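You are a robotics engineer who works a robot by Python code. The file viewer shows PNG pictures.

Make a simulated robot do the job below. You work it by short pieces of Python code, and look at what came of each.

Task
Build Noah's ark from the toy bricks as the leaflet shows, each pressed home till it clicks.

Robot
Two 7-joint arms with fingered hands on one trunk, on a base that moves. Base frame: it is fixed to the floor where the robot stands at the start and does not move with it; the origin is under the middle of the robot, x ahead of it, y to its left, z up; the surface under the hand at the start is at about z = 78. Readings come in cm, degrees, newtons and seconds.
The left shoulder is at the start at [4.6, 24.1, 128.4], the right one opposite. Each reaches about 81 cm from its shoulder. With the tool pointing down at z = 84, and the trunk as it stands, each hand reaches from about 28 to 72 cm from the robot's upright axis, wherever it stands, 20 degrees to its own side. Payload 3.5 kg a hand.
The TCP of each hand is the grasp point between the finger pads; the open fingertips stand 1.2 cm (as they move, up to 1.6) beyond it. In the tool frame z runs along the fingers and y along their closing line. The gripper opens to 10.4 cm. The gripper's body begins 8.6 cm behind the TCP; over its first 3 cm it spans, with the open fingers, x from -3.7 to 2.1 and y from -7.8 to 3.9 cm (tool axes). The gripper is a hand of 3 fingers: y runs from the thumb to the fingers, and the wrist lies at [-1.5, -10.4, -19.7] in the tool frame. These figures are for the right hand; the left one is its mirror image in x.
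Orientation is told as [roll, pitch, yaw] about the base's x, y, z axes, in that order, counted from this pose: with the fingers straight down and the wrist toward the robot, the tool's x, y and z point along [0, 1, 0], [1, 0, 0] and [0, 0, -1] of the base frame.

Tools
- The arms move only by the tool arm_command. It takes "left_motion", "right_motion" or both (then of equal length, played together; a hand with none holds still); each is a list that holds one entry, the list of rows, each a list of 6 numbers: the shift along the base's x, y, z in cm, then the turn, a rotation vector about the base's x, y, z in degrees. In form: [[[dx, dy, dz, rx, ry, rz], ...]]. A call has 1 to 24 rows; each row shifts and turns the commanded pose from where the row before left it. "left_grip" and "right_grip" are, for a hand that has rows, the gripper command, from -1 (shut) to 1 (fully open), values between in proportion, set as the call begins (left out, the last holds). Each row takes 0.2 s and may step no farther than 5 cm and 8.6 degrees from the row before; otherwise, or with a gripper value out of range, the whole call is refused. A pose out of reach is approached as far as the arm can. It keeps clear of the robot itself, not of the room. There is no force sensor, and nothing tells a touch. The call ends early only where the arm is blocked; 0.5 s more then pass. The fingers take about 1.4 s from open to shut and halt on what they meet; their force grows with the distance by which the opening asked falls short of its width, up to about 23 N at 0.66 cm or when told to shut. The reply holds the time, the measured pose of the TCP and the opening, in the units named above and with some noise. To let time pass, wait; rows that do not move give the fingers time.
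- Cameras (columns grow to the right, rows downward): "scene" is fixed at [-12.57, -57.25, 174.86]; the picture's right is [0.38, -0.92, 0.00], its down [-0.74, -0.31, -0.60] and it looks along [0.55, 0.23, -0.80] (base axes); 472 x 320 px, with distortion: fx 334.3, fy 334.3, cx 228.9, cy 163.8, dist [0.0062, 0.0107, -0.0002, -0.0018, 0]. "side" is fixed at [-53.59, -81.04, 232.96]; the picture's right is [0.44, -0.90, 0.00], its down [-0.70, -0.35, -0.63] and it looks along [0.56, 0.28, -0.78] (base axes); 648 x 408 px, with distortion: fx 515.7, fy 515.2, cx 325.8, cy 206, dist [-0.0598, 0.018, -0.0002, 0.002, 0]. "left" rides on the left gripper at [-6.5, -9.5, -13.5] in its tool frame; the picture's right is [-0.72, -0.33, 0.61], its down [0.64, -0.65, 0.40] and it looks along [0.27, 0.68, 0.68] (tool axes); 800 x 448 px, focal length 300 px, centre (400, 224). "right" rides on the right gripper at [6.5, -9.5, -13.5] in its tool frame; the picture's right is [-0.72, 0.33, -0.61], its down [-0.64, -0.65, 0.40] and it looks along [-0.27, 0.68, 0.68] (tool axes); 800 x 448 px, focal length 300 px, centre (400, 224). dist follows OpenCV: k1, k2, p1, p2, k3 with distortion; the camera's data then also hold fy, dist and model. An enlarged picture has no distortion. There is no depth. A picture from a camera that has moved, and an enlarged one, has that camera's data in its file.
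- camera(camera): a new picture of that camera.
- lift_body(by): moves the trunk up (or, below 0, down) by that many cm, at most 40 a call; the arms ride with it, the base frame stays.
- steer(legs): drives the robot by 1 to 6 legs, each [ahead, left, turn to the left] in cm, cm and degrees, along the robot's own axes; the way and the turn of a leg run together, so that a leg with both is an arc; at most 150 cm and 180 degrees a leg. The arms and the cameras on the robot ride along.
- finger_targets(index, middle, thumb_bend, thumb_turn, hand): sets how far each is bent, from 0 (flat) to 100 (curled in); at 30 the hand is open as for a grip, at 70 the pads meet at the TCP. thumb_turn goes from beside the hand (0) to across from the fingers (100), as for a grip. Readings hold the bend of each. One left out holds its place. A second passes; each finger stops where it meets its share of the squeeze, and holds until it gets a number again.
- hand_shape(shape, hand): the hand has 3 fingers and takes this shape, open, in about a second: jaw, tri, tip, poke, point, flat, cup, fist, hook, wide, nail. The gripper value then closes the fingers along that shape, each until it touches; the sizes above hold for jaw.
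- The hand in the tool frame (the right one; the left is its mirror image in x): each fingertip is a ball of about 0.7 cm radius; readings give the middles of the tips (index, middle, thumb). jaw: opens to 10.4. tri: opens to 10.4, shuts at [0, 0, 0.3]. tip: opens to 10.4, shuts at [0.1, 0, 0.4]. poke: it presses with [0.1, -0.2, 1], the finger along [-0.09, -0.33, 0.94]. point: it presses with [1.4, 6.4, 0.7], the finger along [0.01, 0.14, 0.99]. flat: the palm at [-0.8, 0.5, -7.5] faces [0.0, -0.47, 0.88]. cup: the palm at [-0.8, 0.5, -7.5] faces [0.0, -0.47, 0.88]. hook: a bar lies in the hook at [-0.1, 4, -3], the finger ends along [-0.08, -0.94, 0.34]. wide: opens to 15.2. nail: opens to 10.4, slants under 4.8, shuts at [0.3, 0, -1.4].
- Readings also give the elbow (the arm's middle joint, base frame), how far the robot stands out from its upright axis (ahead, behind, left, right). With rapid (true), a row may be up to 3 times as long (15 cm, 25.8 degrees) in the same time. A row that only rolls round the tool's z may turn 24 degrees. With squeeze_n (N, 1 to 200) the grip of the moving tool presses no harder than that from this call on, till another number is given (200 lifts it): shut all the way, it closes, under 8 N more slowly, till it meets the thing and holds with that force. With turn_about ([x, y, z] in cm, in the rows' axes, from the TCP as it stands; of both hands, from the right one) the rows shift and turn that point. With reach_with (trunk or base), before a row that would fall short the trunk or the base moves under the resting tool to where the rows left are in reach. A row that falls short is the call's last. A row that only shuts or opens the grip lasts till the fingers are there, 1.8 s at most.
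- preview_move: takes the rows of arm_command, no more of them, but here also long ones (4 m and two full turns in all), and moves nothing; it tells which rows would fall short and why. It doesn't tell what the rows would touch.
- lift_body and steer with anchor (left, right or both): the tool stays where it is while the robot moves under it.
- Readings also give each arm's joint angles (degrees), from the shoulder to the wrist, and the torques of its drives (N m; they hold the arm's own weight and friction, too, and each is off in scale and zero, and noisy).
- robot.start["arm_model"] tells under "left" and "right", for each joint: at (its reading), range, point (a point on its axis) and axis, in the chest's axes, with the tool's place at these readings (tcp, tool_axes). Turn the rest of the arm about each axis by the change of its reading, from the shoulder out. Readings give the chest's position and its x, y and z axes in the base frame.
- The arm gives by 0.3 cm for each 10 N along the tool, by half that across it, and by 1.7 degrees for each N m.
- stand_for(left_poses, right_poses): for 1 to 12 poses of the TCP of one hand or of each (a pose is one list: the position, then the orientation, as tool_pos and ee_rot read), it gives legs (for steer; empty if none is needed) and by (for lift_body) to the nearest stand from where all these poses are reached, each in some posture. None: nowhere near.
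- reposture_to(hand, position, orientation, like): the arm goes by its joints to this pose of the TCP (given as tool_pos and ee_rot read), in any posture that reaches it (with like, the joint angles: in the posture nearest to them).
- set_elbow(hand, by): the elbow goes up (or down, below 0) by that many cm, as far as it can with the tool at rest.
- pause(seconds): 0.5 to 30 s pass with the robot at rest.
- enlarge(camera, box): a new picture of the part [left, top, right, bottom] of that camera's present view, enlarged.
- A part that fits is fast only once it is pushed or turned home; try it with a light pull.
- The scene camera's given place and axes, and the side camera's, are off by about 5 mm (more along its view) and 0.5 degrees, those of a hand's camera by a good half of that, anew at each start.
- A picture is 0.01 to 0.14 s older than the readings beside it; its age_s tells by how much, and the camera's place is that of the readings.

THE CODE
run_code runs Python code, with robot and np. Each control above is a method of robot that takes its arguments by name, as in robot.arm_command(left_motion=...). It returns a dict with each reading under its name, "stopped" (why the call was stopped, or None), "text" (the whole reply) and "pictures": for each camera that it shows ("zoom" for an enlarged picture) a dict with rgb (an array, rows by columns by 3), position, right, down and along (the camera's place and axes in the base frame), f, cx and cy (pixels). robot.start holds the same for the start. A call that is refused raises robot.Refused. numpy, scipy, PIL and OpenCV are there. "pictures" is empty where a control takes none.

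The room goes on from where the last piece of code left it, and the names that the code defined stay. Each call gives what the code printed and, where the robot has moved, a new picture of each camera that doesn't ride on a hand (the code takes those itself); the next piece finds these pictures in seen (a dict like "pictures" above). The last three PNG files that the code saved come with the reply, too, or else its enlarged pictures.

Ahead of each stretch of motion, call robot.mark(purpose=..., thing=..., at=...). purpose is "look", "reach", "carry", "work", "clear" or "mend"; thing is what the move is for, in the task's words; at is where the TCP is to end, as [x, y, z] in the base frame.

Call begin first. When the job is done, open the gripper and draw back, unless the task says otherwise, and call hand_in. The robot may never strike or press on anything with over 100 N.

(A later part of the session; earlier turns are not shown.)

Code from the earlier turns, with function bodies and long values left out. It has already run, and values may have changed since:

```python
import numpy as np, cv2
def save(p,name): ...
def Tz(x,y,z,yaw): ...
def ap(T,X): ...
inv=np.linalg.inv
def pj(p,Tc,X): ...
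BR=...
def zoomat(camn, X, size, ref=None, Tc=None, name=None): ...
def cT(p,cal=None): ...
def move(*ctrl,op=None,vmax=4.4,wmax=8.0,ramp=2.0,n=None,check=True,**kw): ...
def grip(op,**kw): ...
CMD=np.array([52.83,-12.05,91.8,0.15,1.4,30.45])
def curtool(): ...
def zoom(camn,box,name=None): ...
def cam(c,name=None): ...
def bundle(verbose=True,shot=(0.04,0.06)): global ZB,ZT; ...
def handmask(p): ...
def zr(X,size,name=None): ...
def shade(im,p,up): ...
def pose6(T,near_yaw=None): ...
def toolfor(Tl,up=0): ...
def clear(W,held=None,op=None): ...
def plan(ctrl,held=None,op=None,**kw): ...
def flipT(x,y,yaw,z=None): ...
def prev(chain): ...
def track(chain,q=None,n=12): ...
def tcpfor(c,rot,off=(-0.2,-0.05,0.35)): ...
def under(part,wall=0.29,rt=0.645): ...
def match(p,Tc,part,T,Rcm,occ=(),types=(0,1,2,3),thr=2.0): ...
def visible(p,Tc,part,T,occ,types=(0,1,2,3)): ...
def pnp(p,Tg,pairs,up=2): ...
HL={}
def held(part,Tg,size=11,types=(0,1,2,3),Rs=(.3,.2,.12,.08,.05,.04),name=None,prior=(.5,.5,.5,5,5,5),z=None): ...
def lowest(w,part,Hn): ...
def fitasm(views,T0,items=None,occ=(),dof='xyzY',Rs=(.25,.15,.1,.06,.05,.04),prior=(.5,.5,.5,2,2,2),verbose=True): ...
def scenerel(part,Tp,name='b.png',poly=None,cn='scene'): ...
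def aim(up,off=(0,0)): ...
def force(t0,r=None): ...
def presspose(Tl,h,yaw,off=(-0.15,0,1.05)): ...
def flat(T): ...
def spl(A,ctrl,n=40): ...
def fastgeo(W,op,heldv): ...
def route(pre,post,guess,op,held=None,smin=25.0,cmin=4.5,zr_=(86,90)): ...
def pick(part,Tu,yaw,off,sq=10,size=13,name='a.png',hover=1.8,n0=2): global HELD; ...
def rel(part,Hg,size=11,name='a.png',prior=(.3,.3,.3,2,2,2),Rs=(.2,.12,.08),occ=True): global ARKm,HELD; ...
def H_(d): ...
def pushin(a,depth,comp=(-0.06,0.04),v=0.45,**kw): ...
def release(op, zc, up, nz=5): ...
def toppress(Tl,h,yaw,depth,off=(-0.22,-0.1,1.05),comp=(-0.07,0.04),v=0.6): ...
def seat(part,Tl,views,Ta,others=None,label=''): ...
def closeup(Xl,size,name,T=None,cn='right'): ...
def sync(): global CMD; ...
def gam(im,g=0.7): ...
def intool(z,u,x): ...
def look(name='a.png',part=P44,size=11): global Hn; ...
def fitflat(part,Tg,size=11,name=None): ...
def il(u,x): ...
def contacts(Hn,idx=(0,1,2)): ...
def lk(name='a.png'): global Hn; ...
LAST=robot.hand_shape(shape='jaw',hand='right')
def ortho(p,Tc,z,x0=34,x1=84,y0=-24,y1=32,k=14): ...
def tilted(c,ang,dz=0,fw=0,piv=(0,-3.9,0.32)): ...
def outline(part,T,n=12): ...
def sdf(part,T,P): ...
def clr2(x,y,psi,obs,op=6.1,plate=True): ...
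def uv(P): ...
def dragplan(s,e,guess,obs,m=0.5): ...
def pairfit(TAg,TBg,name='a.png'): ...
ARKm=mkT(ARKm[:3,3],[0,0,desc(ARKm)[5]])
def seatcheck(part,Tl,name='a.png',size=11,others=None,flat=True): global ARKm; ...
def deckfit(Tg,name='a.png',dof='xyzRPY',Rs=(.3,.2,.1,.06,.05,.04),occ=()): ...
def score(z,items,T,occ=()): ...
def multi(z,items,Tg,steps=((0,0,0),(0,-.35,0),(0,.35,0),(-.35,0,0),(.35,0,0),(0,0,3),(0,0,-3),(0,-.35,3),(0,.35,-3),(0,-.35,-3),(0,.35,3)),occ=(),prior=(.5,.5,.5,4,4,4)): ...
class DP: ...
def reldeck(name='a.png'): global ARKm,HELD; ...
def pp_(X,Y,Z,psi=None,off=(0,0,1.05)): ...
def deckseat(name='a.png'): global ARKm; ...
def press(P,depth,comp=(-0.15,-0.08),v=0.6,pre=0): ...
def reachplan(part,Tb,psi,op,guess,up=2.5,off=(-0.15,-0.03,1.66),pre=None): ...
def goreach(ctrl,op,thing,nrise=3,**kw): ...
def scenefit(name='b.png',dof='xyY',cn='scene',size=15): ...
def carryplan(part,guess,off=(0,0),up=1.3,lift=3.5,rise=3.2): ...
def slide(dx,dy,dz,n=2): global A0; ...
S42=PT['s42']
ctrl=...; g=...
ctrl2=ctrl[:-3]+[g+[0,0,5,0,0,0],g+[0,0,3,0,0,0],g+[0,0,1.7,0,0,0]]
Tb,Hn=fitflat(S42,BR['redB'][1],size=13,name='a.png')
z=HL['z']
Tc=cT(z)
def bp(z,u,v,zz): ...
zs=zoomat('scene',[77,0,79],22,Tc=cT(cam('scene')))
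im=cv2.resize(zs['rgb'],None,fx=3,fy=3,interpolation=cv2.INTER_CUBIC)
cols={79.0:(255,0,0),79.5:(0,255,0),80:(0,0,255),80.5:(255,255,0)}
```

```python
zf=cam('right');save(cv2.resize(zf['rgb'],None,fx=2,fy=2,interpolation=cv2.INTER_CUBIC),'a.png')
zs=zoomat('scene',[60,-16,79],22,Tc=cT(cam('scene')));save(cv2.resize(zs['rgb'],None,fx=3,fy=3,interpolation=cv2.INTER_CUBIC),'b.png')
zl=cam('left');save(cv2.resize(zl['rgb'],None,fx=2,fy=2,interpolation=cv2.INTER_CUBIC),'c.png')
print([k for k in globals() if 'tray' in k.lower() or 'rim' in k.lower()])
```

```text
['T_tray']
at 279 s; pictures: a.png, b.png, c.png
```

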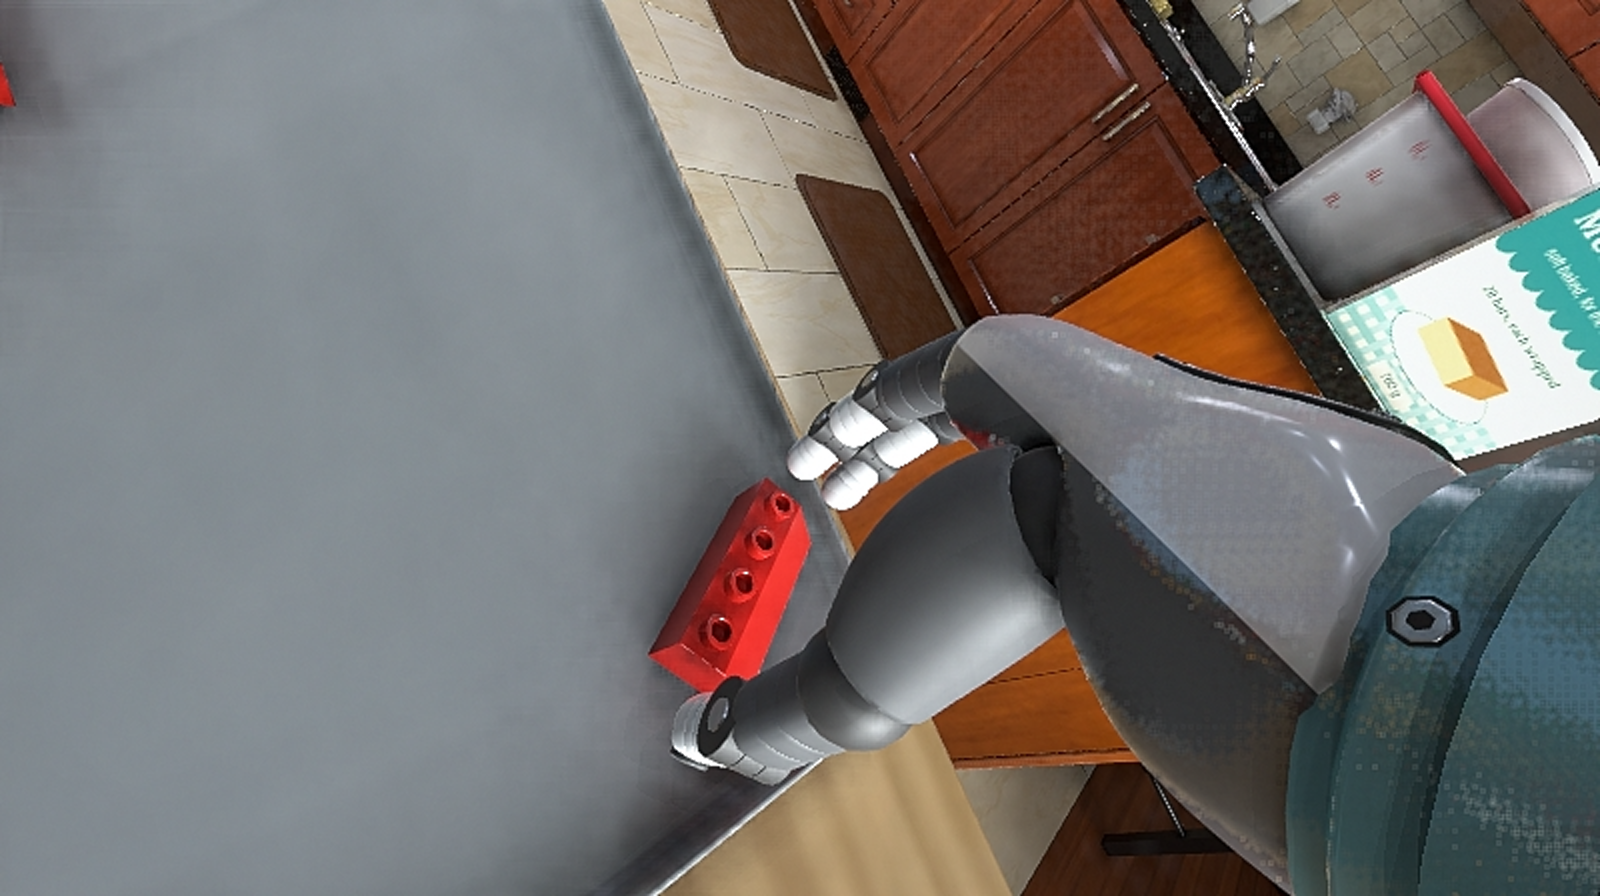

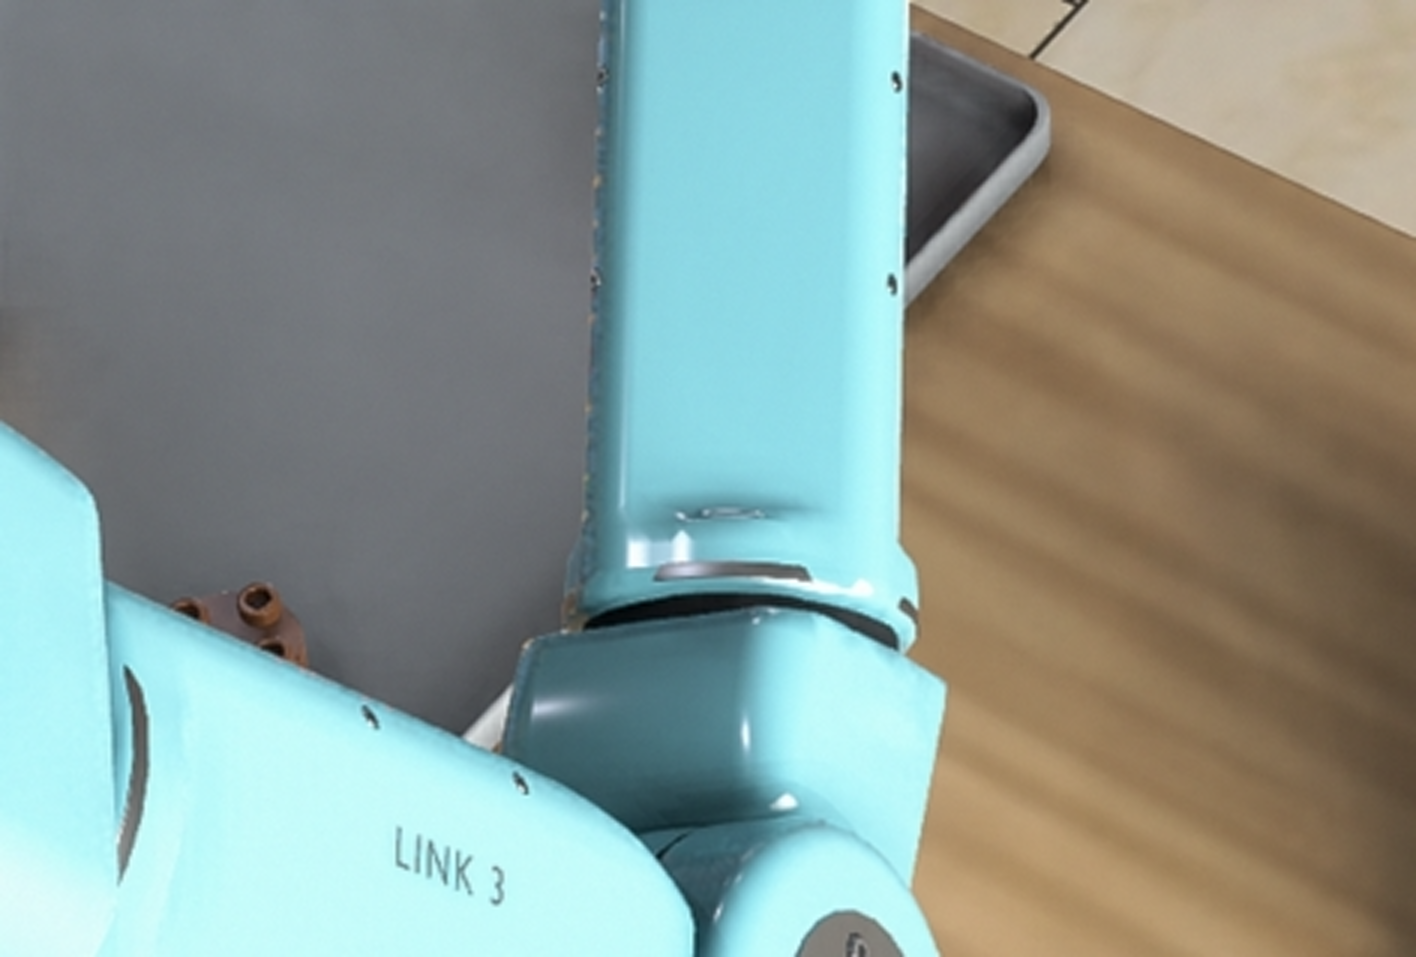

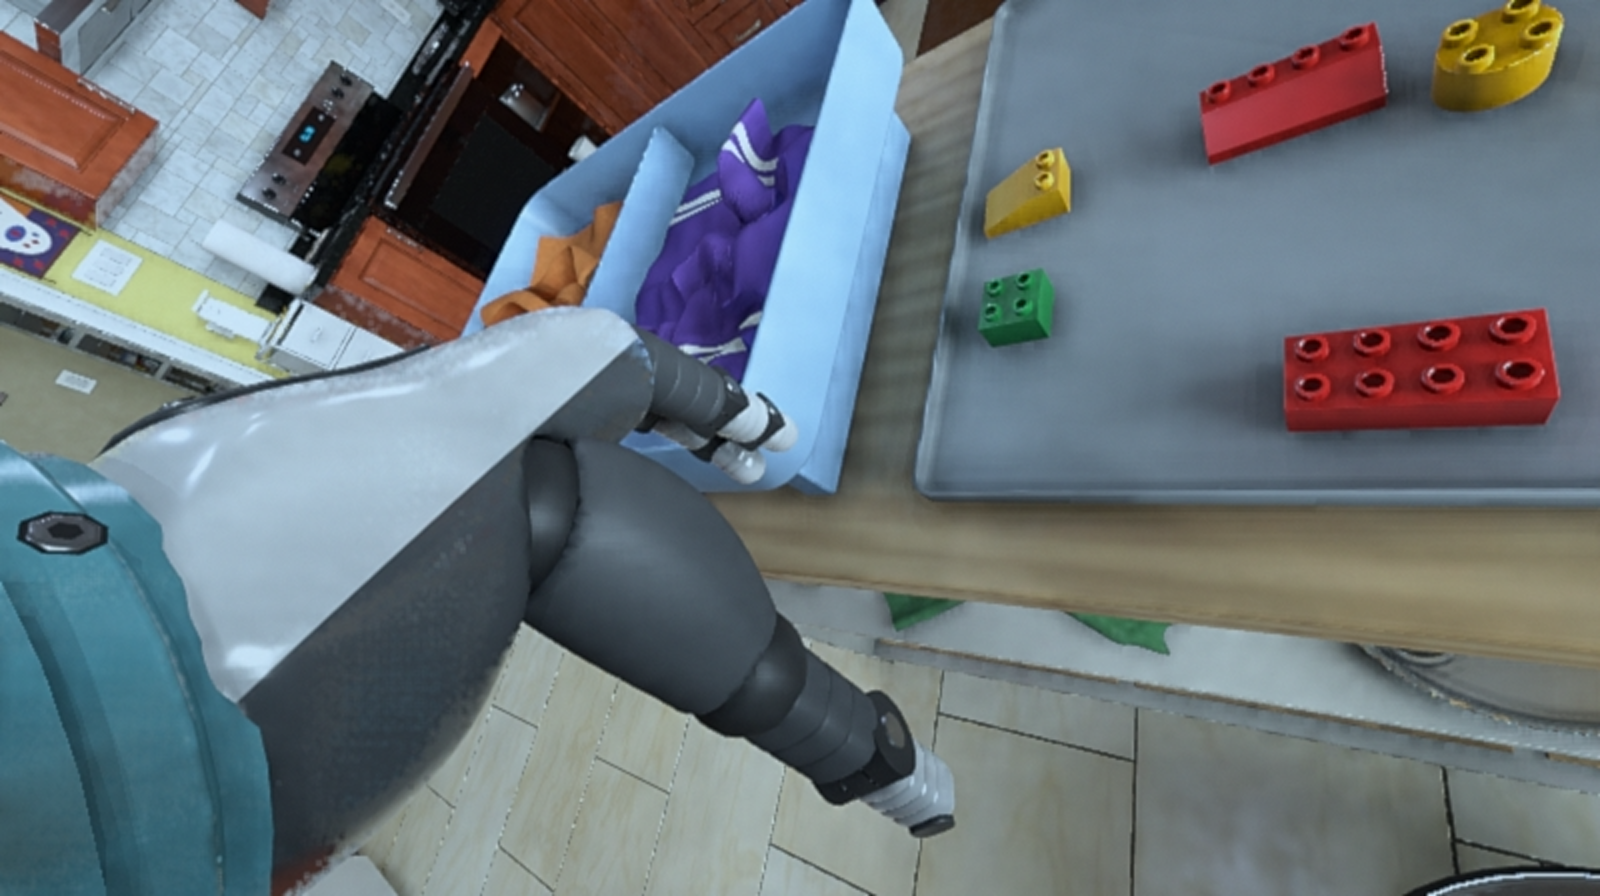

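```python
def bp(z,u,v,zz):
    Tc=cT(z);d=Tc[:3,:3]@np.array([(u-z['cx'])/z['f'],(v-z['cy'])/z['f'],1]);return Tc[:3,3]+d*(zz-Tc[2,3])/d[2]
n2=np.array([np.sin(np.radians(11)),np.cos(np.radians(11)),0]);n1=np.array([np.cos(np.radians(11)),-np.sin(np.radians(11)),0])
for zz in (78.5,79,79.5,80,80.5):
    h=[bp(zf,u/2,v/2,zz) for u,v in [(662,893),(815,765)]];hi=[bp(zf,u/2,v/2,zz) for u,v in [(640,893),(790,768)]]
    s=[bp(zs,u/3,v/3,zz) for u,v in [(466,733),(908,272),(1030,130)]]
    print(zz,'hand outer',np.round([q@n2 for q in h],2),'hand inner',np.round([q@n2 for q in hi],2),'scene inner',np.round([q@n2 for q in s],2))
s=[bp(zs,u/3,v/3,77.95) for u,v in [(500,745),(910,302),(1046,155)]];print('outer bottom',np.round([q@n2 for q in s],2))
```

```text
78.5 hand outer [-4.87 -4.84] hand inner [-4.54 -4.44] scene inner [-3.96 -4.11 -3.88]
79 hand outer [-4.69 -4.66] hand inner [-4.37 -4.27] scene inner [-4.25 -4.4  -4.16]
79.5 hand outer [-4.51 -4.49] hand inner [-4.2 -4.1] scene inner [-4.53 -4.68 -4.45]
80 hand outer [-4.33 -4.31] hand inner [-4.03 -3.94] scene inner [-4.81 -4.96 -4.73]
80.5 hand outer [-4.15 -4.13] hand inner [-3.86 -3.77] scene inner [-5.1  -5.24 -5.01]
outer bottom [-4.49 -4.4  -4.37]
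at 279 s; pictures: none, as the robot has not moved
```

```python
d=curtool()[:3,:3]@np.array([0.1,0.03,1.45]);g=CMD+np.r_[d,0,0,0.2]
move(g,op=7.1,n=3,ramp=1.0)
grip(0,squeeze_n=8)
HELD=held(S42,Tb,name='a.png')
```

```text
stopped: None | clock=279.9 tool_pos=[70.25, -12.28, 80.02] ee_rot=[0.2, -0.2, 24.5] opening=7.02 fingertips=[[0.59, 4.23, 0.35], [-1.1, 4.25, 0.37], [-0.01, -4.3, 0.29]] joint angles=[18.2, 26.3, 12.4, 96.3, 26.7, -73.7, -2.7] elbow=[35.74, -26.7, 92.09]
   cmd [ 70.12 -12.31  80.08   0.     0.    24.5 ] meas-cmd [ 0.13  0.03 -0.06  0.2  -0.2   0.  ]
stopped: None | clock=281.2 tool_pos=[70.26, -12.3, 79.99] ee_rot=[0.2, -0.1, 24.5] opening=5.97 fingertips=[[0.57, 3.54, 0.42], [-1.03, 3.64, 0.41], [0.01, -3.83, 0.28]] joint angles=[18.2, 26.3, 12.4, 96.2, 26.8, -73.7, -2.8] elbow=[35.95, -27.02, 92.11]
   cmd [ 70.12 -12.31  80.08   0.     0.    24.5 ] meas-cmd [ 0.14  0.01 -0.09  0.2  -0.1   0.  ]
[ 70.28 -12.78  78.38  -0.36  -0.45  24.39] n 141 med px 0.27 sd [0.044 0.01  0.045 0.321 0.371 0.2  ]
   in tool [ -0.45  -0.19   1.61 179.44   0.35  90.11]
at 281 s; pictures: scene, side, a.png
```

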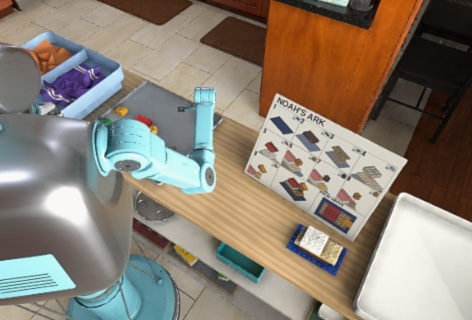

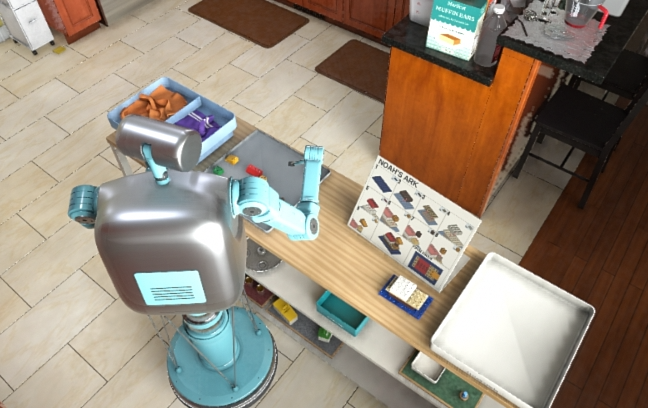

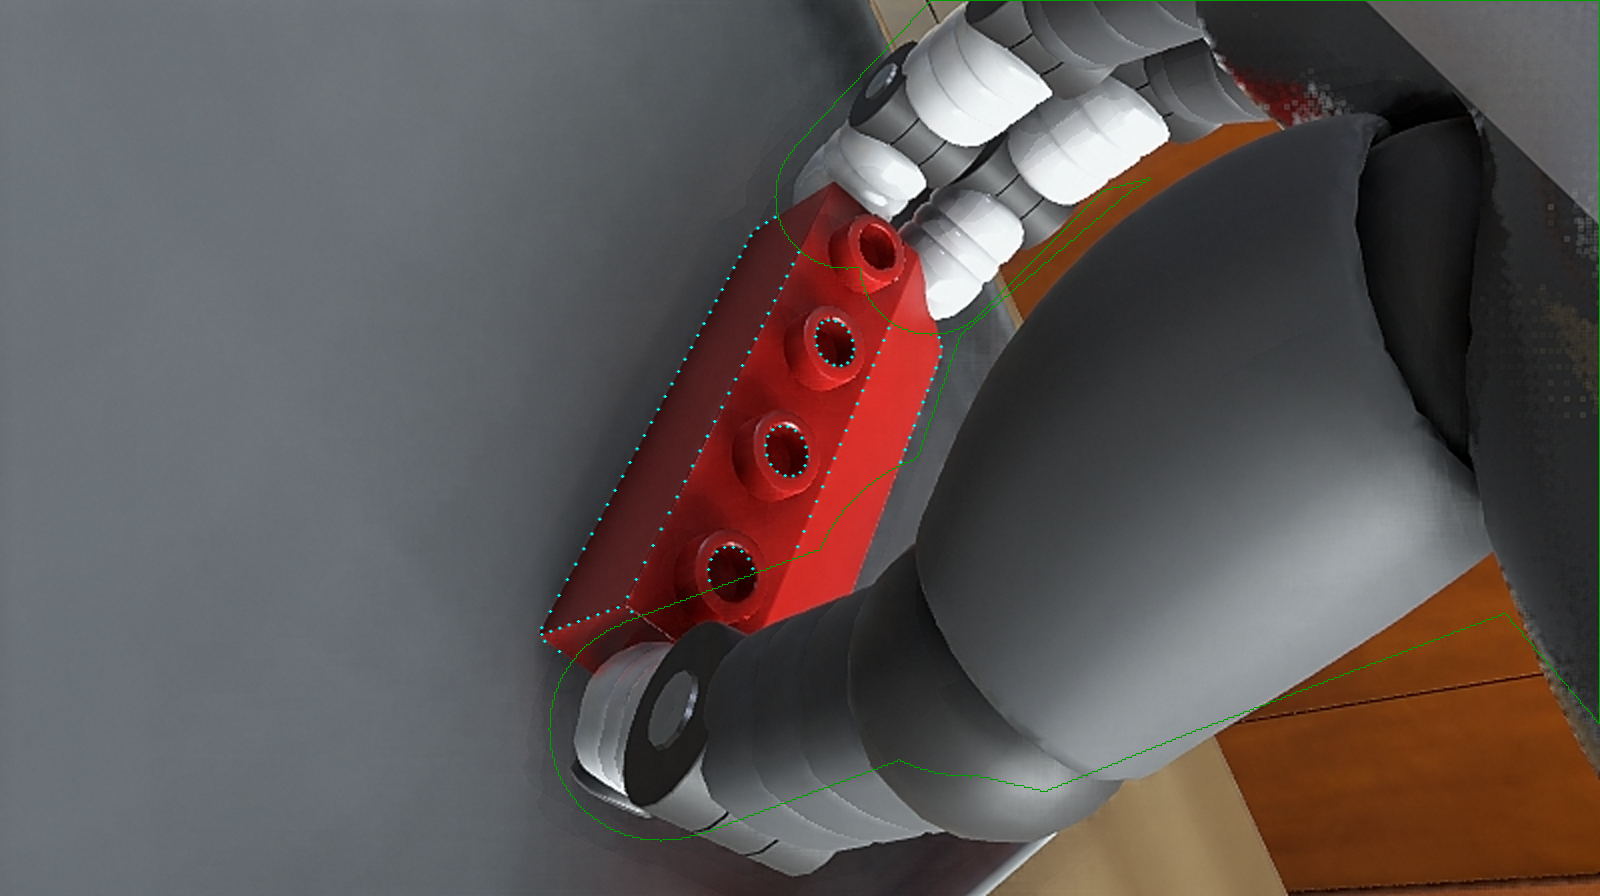

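```python
Ts=scenefit('a.png')
zl=zoom('scene',[240,115,400,235]);save(cv2.resize(zl['rgb'],None,fx=3,fy=3,interpolation=cv2.INTER_CUBIC),'b.png')
TGT=Tz(-1.6,-1.6,5.12,0)
ctrl,h,ok=carryplan(S42,[[56,-20,87.5,5],[46,-35,89,-45],[40,-51,89.5,-88]],off=(-0.05,0),up=1.3)
print(h)
```

```text
ark [  34.52  -66.64   77.98    0.      0.   -100.59] n 1521 med 0.23 sd [0.003 0.003 0.034]
[[48.5, -30.2, 87.6, 7.8], [46.3, -42.4, 89.0, -25.0], [41.0, -49.8, 89.5, -56.4]]
rows 23 swd min/max 25.0 43.1 at [ 48.8 -33.6  88.    0.    0.   -3.3] leaflet 4.4 at [ 48.8 -33.6  88.    0.    0.   -3.3]
every row is in reach
[[70.1, -12.3, 24.5, 78.4], [70.1, -12.3, 24.5, 79.5], [69.3, -13.0, 23.9, 82.4], [66.2, -15.5, 21.5, 83.6], [63.0, -18.2, 18.9, 84.1], [59.8, -21.0, 16.0, 84.6], [56.7, -23.8, 12.7, 85.1], [53.8, -26.9, 8.7, 85.5], [51.1, -30.1, 3.7, 85.9], [48.8, -33.6, -3.3, 86.4], [47.4, -36.9, -11.0, 86.7], [46.5, -39.6, -18.7, 87.0], [45.6, -42.1, -26.4, 87.3], [44.6, -44.3, -34.1, 87.5], [43.4, -46.4, -41.8, 87.6], [42.1, -48.5, -49.5, 87.7], [40.9, -50.7, -57.2, 87.8], [39.6, -53.1, -64.9, 87.8], [38.3, -55.6, -72.6, 87.9], [37.1, -58.2, -80.4, 87.9], [35.8, -60.8, -88.1, 87.8], [34.6, -63.4, -95.8, 87.4], [33.8, -65.0, -100.2, 85.5], [33.8, -65.0, -100.3, 84.4]]
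[  33.83612387  -65.0092221    86.01185366    0.56285938    0.34496255 -100.28514345]
at 281 s; pictures: scene, side, a.png, b.png
```

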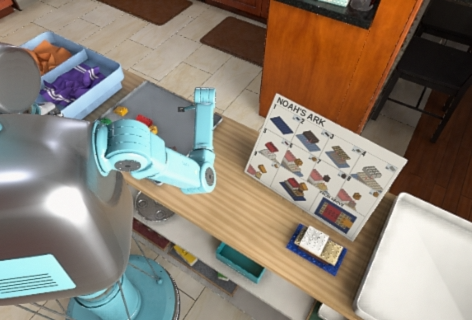

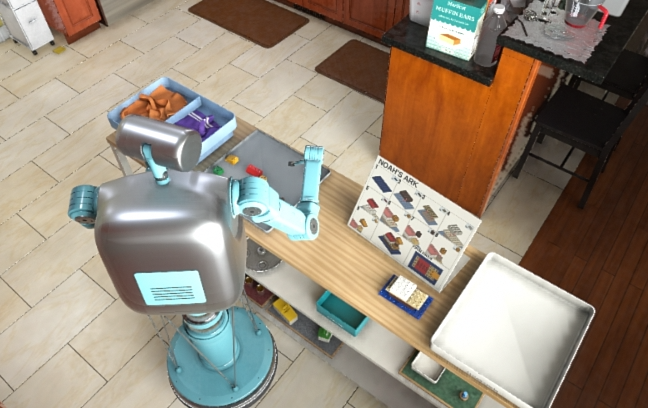

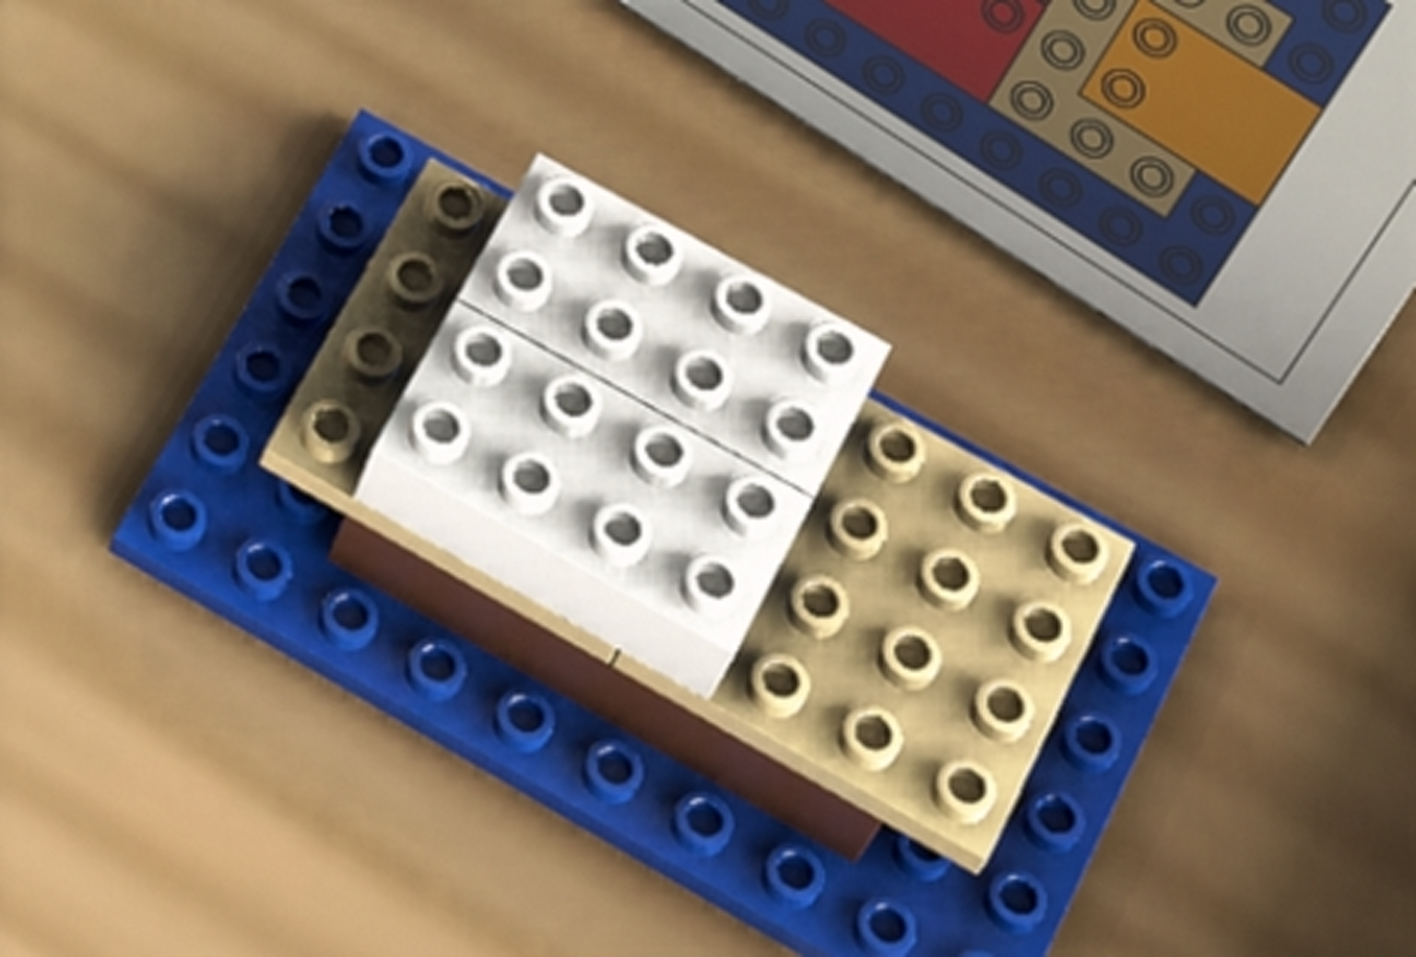

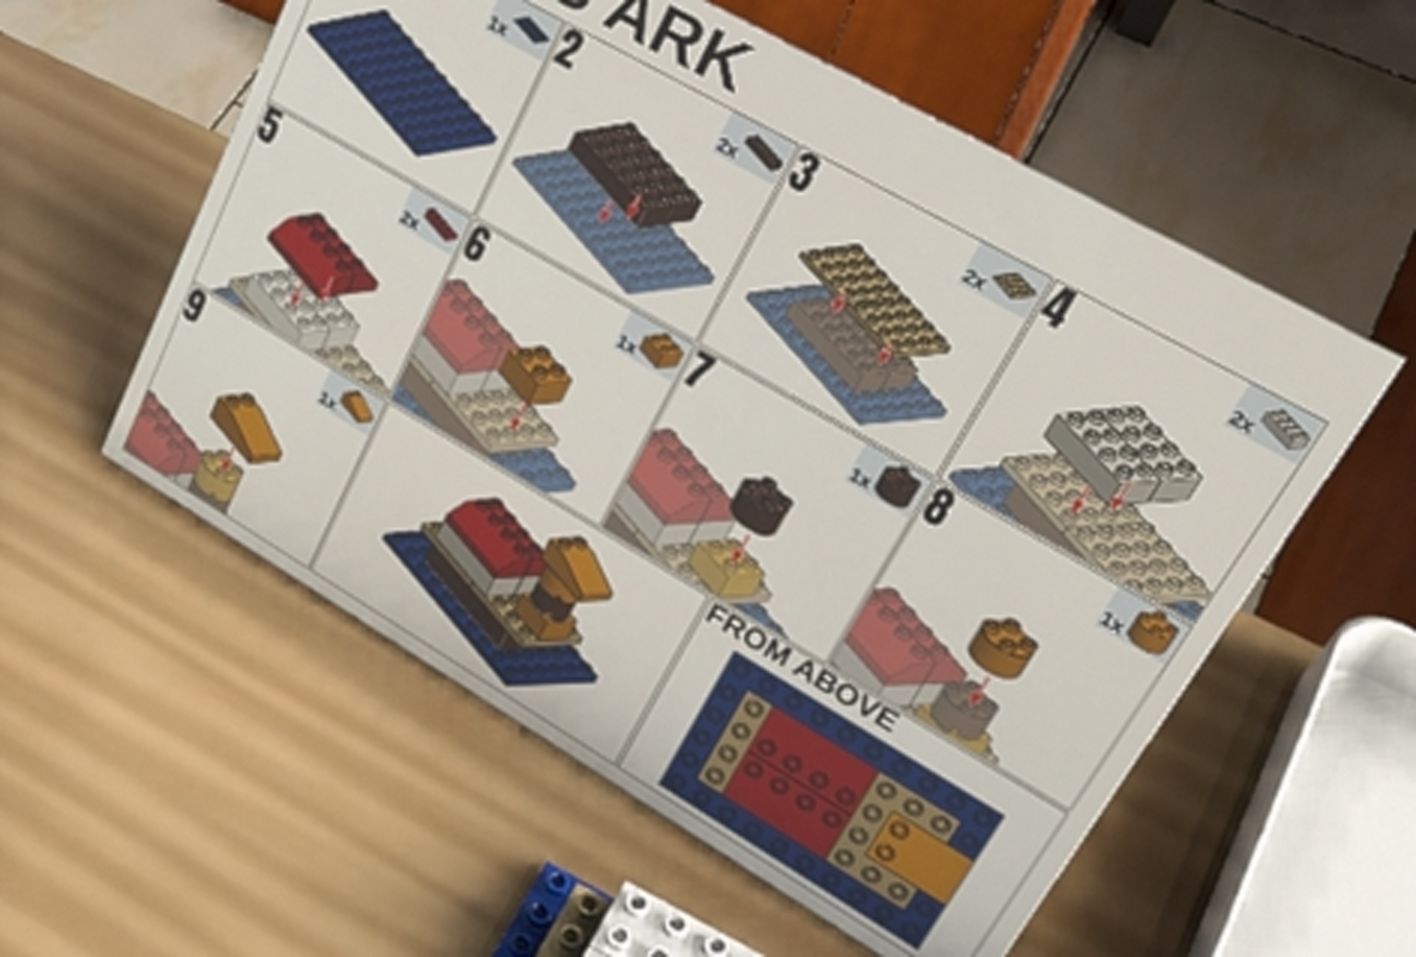

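```python
robot.mark(purpose='carry',thing='first red roof slope',at=[round(v,1) for v in (h[:3]-[0,0,1.0])])
move(*ctrl,ramp=2.5)
t0=LAST['right_joint torques']
Rl=rel(S42,HELD,name='a.png')
```

```text
stopped: None | clock=286.2 tool_pos=[33.9, -64.87, 85.87] ee_rot=[0.9, 0.3, -100.6] opening=5.77 fingertips=[[0.57, 3.54, 0.42], [-1.03, 3.64, 0.41], [0.01, -3.83, 0.28]] joint angles=[-18.5, 18.1, 93.0, 105.5, 1.7, -96.3, 45.3] elbow=[17.29, -35.31, 93.62]
   cmd [  33.84  -65.01   86.01    0.56    0.34 -100.29] meas-cmd [ 0.06  0.14 -0.14  0.34 -0.04 -0.31]
[  33.46  -64.58   84.26   -1.08    1.22 -100.88] n 142 med px 0.18 sd [0.028 0.041 0.049 0.429 0.208 0.2  ]
   ark [  34.63  -66.53   77.91   -0.01   -0.22 -100.66] n 2063 med 0.33 sd [0.003 0.005 0.009 0.05  0.05  0.026]
   held [ -0.51  -0.19   1.6  178.02  -0.92  90.3 ] 
   REL [-1.67 -1.51  6.36 -1.08  1.44 -0.22] target [-1.6  -1.6   5.12  0.    0.    0.  ]
at 286 s; pictures: scene, side, a.png
```

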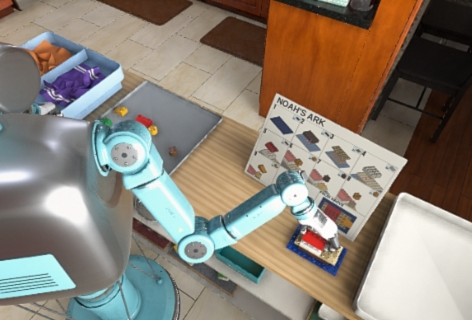

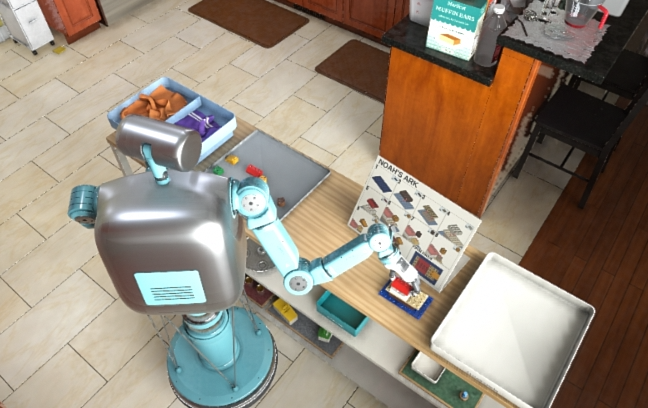

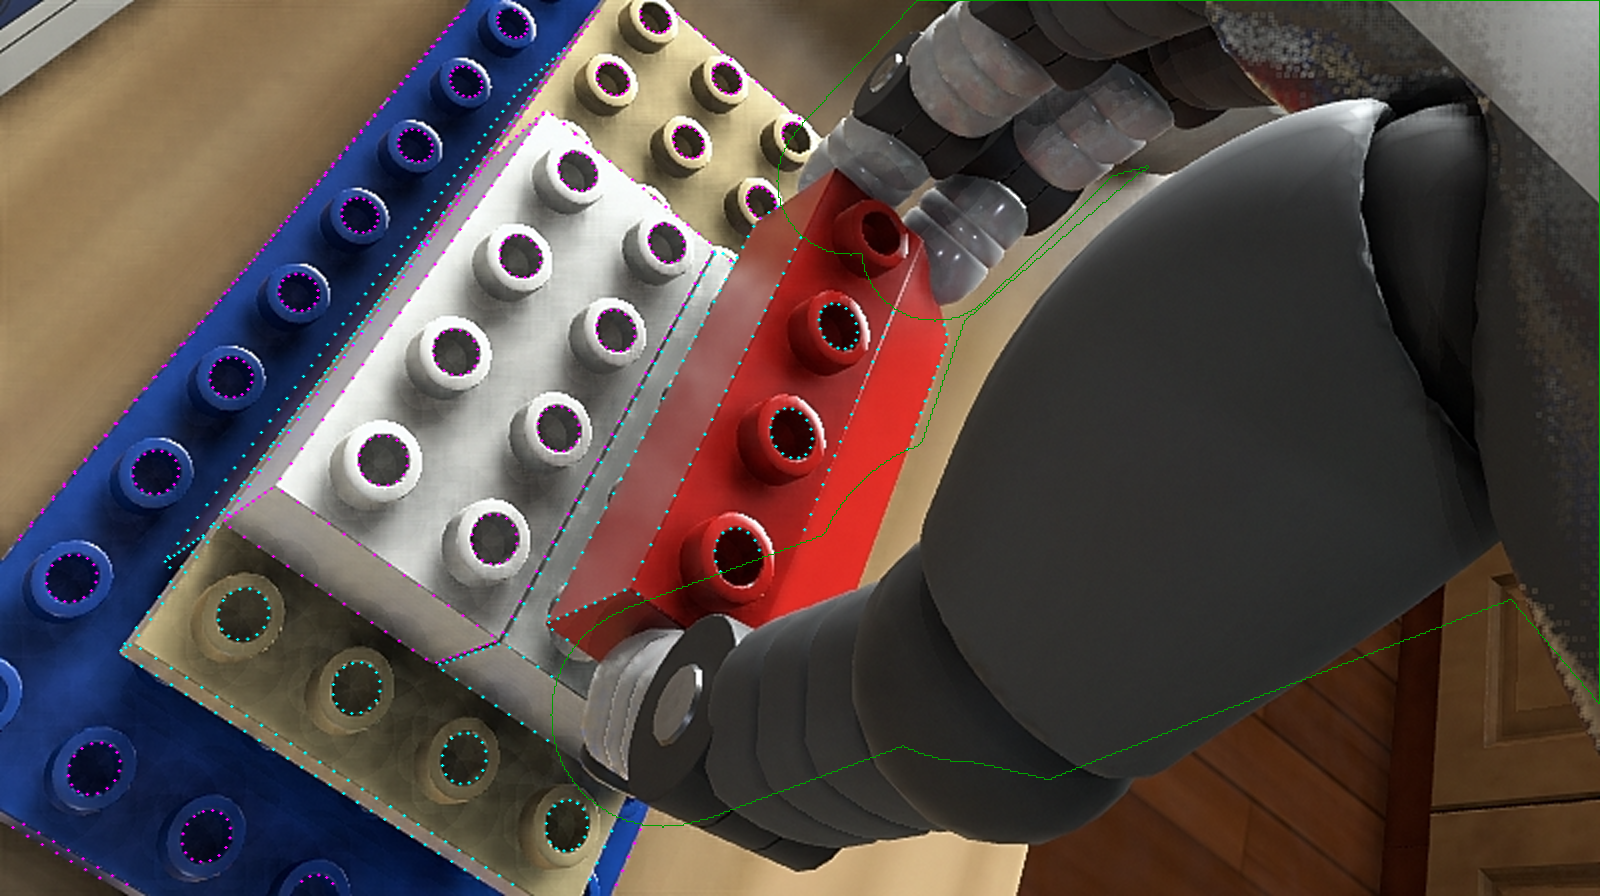

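```python
a=aim(0.58,(-0.02,0));print(a-CMD)
move(a,n=3,ramp=1,check=False)
Rl=rel(S42,HELD,name='a.png');print(force(t0))
```

```text
[-0.1205329   0.0135483  -0.6449834   1.06747897 -1.44973351  0.20689565]
stopped: None | clock=287.2 tool_pos=[33.64, -64.9, 85.41] ee_rot=[2.0, -1.1, -100.2] opening=5.77 fingertips=[[0.57, 3.54, 0.42], [-1.03, 3.64, 0.41], [0.01, -3.83, 0.28]] joint angles=[-18.0, 16.0, 92.6, 106.5, 1.0, -93.5, 45.8] elbow=[17.08, -34.62, 92.93]
   cmd [  33.72  -65.     85.37    1.63   -1.1  -100.08] meas-cmd [-0.08  0.1   0.04  0.37  0.   -0.12]
[  33.22  -64.66   83.79    0.06   -0.16 -100.51] n 140 med px 0.18 sd [0.025 0.04  0.047 0.423 0.203 0.183]
   ark [  34.52  -66.59   78.06    0.08   -0.1  -100.6 ] n 2011 med 0.3 sd [0.003 0.005 0.009 0.049 0.046 0.025]
   held [ -0.51  -0.19   1.6  178.05  -0.93  90.34] 
   REL [-1.64 -1.62  5.74 -0.02 -0.06  0.09] target [-1.6  -1.6   5.12  0.    0.    0.  ]
(array([-1.1,  0.8,  0.6]), -0.1)
at 287 s; pictures: scene, side, a.png
```

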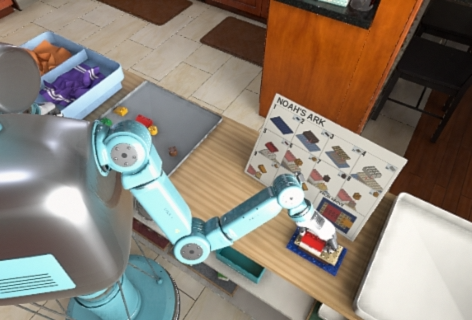

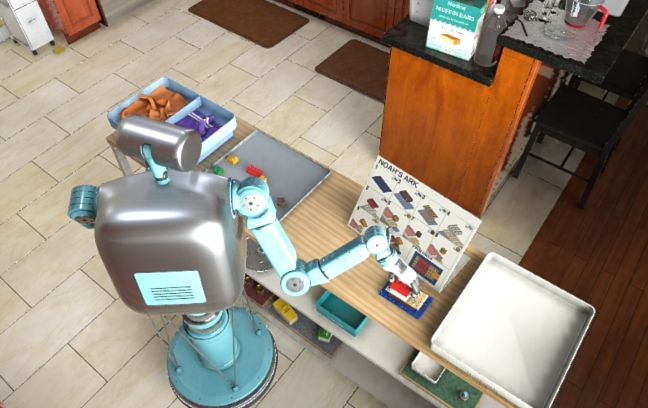

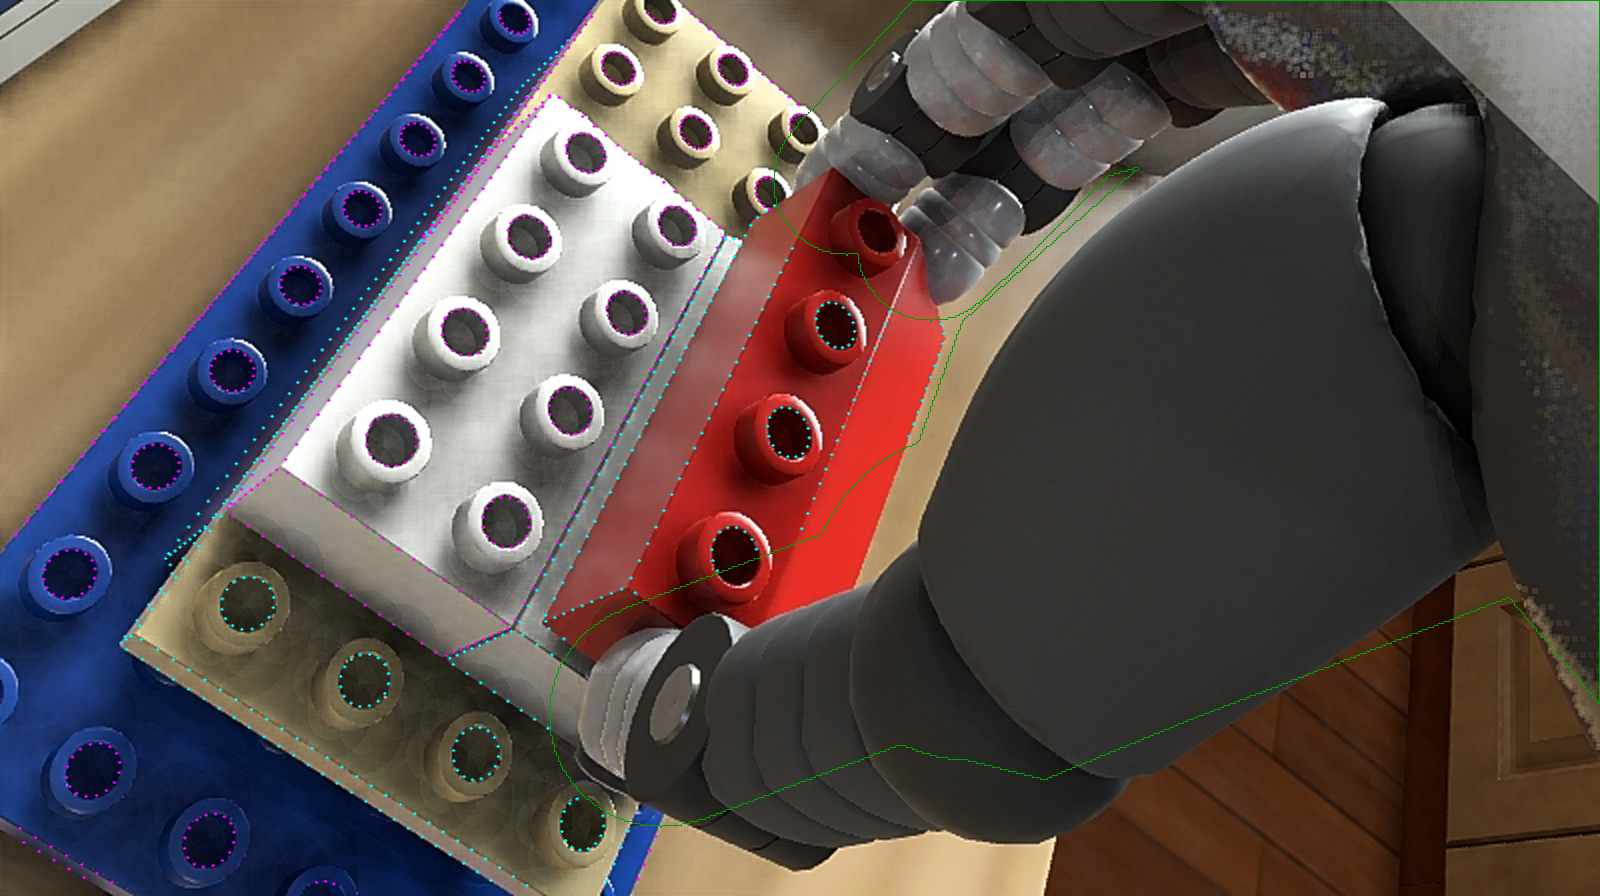

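```python
t0=LAST['right_joint torques']
A0=aim(0.42,(-0.04,0.0));print(A0-CMD)
pushin(A0,0.6,comp=(0.03,0.05))
Rl=rel(S42,HELD,name='a.png')
```

```text
[ 0.02008961 -0.00835494 -0.19947861  0.02228854  0.05699399 -0.08839108]
stopped: None | clock=288.4 tool_pos=[33.79, -64.95, 84.97] ee_rot=[2.0, -1.3, -100.2] opening=5.77 fingertips=[[0.57, 3.54, 0.42], [-1.12, 3.6, 0.33], [0.01, -3.83, 0.28]] joint angles=[-17.8, 15.7, 92.2, 106.1, 0.6, -92.6, 46.0] elbow=[17.19, -34.44, 92.79]
   cmd [  33.75  -64.97   84.57    1.65   -1.05 -100.17] meas-cmd [ 0.04  0.02  0.4   0.35 -0.25 -0.03]
   force (array([ 1.1,  0. , -7.1]), -6.7)
[  33.36  -64.72   83.46   -1.14   -0.14 -100.6 ] n 141 med px 0.13 sd [0.023 0.034 0.043 0.437 0.2   0.178]
   ark [  34.62  -66.6    77.99   -0.02   -0.09 -100.55] n 1988 med 0.31 sd [0.003 0.005 0.009 0.049 0.046 0.025]
   held [ -0.52  -0.19   1.49 176.85  -1.14  90.44] 
   REL [-1.61 -1.58  5.47 -1.12 -0.06 -0.05] target [-1.6  -1.6   5.12  0.    0.    0.  ]
at 288 s; pictures: scene, side, a.png
```

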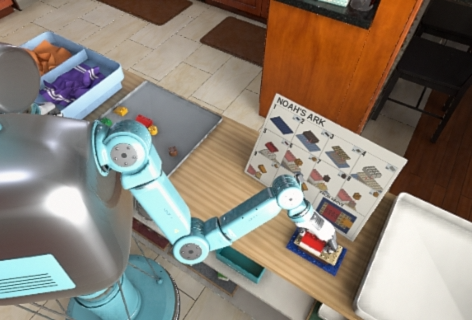

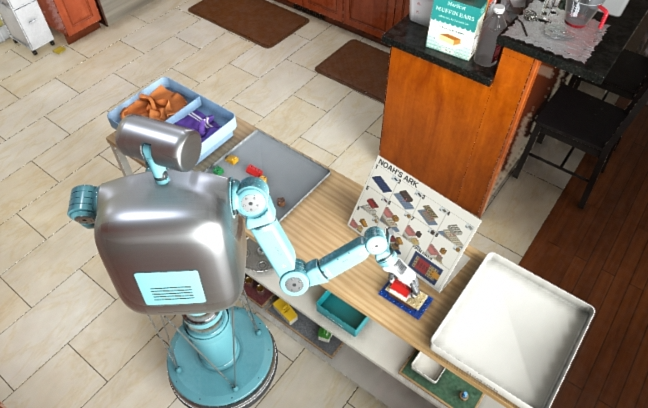

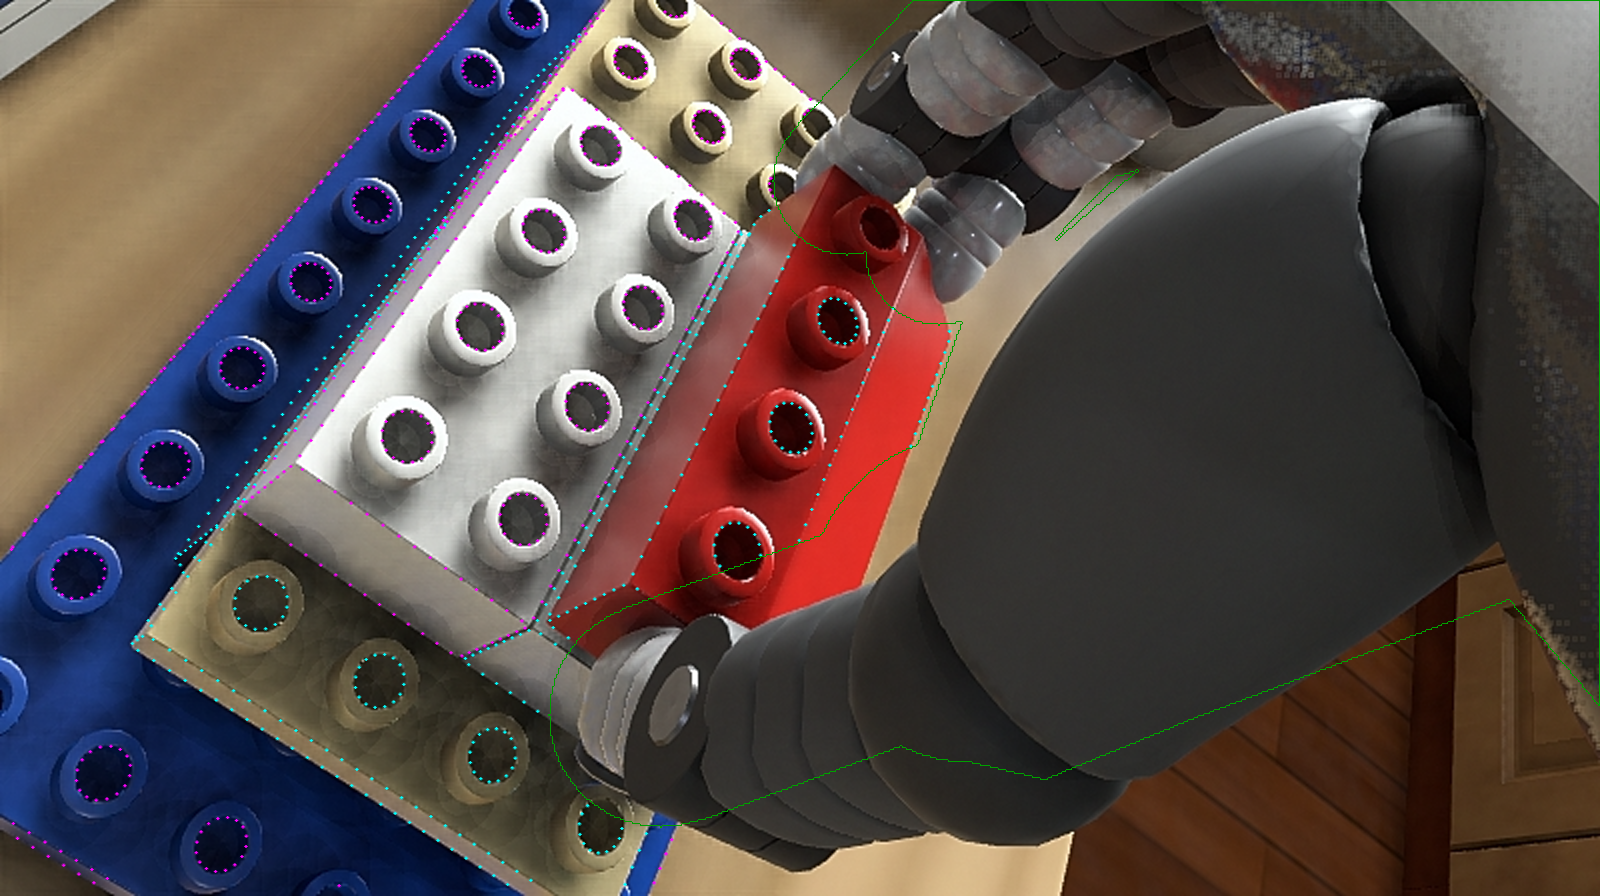

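```python
ARK=Tz(34.6,-66.6,77.98,-100.55)
P=pp_(-1.6,-1.55,7.01,psi=-10.5,off=(-0.21,0,1.05));print(P)
robot.mark(purpose='work',thing='first red roof slope',at=[round(v,1) for v in P[:3]])
u=CMD.copy();u[:2]=A0[:2];u[2]=87.5;u[3:5]=0
release(7.4,84.95,[u],nz=2)
s_,c_,ok,W=plan([P+[0,0,1.15,0,0,0]],op=4)
if ok and c_>3:
    move(P+[0,0,1.15,0,0,0],op=0,squeeze_n=200,ramp=1.5)
    t0=LAST['right_joint torques']
    g=seatcheck(S42,TGT,'a.png');print(np.round(ap(inv(ARKm)@curtool(),LAST['right_fingertips']),2))
```

```text
[ 33.40742104 -64.53676873  86.445        0.           0.         -10.5       ]
stopped: None | clock=288.9 tool_pos=[33.78, -64.96, 85.0] ee_rot=[1.9, -1.2, -100.2] opening=5.77 fingertips=[[0.57, 3.54, 0.42], [-1.12, 3.6, 0.33], [0.01, -3.83, 0.28]] joint angles=[-17.8, 15.7, 92.4, 106.2, 0.7, -92.8, 45.9] elbow=[17.19, -34.44, 92.79]
   cmd [  33.74  -65.     84.95    1.65   -1.05 -100.17] meas-cmd [ 0.04  0.04  0.05  0.25 -0.15 -0.03]
stopped: None | clock=291.2 tool_pos=[33.77, -64.92, 87.52] ee_rot=[0.2, 0.1, -100.3] opening=7.15 fingertips=[[0.6, 4.42, 0.44], [-1.16, 4.41, 0.33], [-0.02, -4.49, 0.32]] joint angles=[-19.1, 19.4, 93.7, 106.8, 1.8, -99.1, 44.4] elbow=[17.63, -35.76, 93.87]
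   cmd [  33.74  -65.     87.5     0.      0.   -100.17] meas-cmd [ 0.03  0.08  0.02  0.2   0.1  -0.13]
rows 14 swd min/max 38.9 46.9 at [ 33.7 -64.9  87.5   0.    0.  -85.2] leaflet 9.7 at [ 33.6 -64.8  87.5   0.    0.  -55.3]
every row is in reach
stopped: None | clock=294.3 tool_pos=[33.35, -64.66, 87.63] ee_rot=[0.2, -0.1, -10.9] opening=0.0 fingertips=[[0.57, 0.29, 0.37], [-1.13, 0.45, 0.36], [-0.01, -0.98, 0.35]] joint angles=[-41.0, 18.6, 102.5, 84.7, 73.6, -81.8, -44.7] elbow=[10.3, -40.02, 100.64]
   cmd [ 33.41 -64.54  87.6    0.     0.   -10.5 ] meas-cmd [-0.06 -0.12  0.03  0.2  -0.1  -0.4 ]
   ark [  34.54  -66.72   77.96   -0.2     0.05 -100.69] n 1771 med 0.29 sd [0.004 0.004 0.01  0.069 0.06  0.033]
   seat  [-1.6  -1.6   5.09 -2.54  0.79 -0.02] gap min/max [-0.114  0.045]
   in tool [ -0.22  -0.04   4.54 179.7    0.15 179.79]
[[-2.38 -1.29  9.29]
 [-0.68 -1.14  9.3 ]
 [-1.8  -2.56  9.31]]
at 294 s; pictures: scene, side, a.png
```

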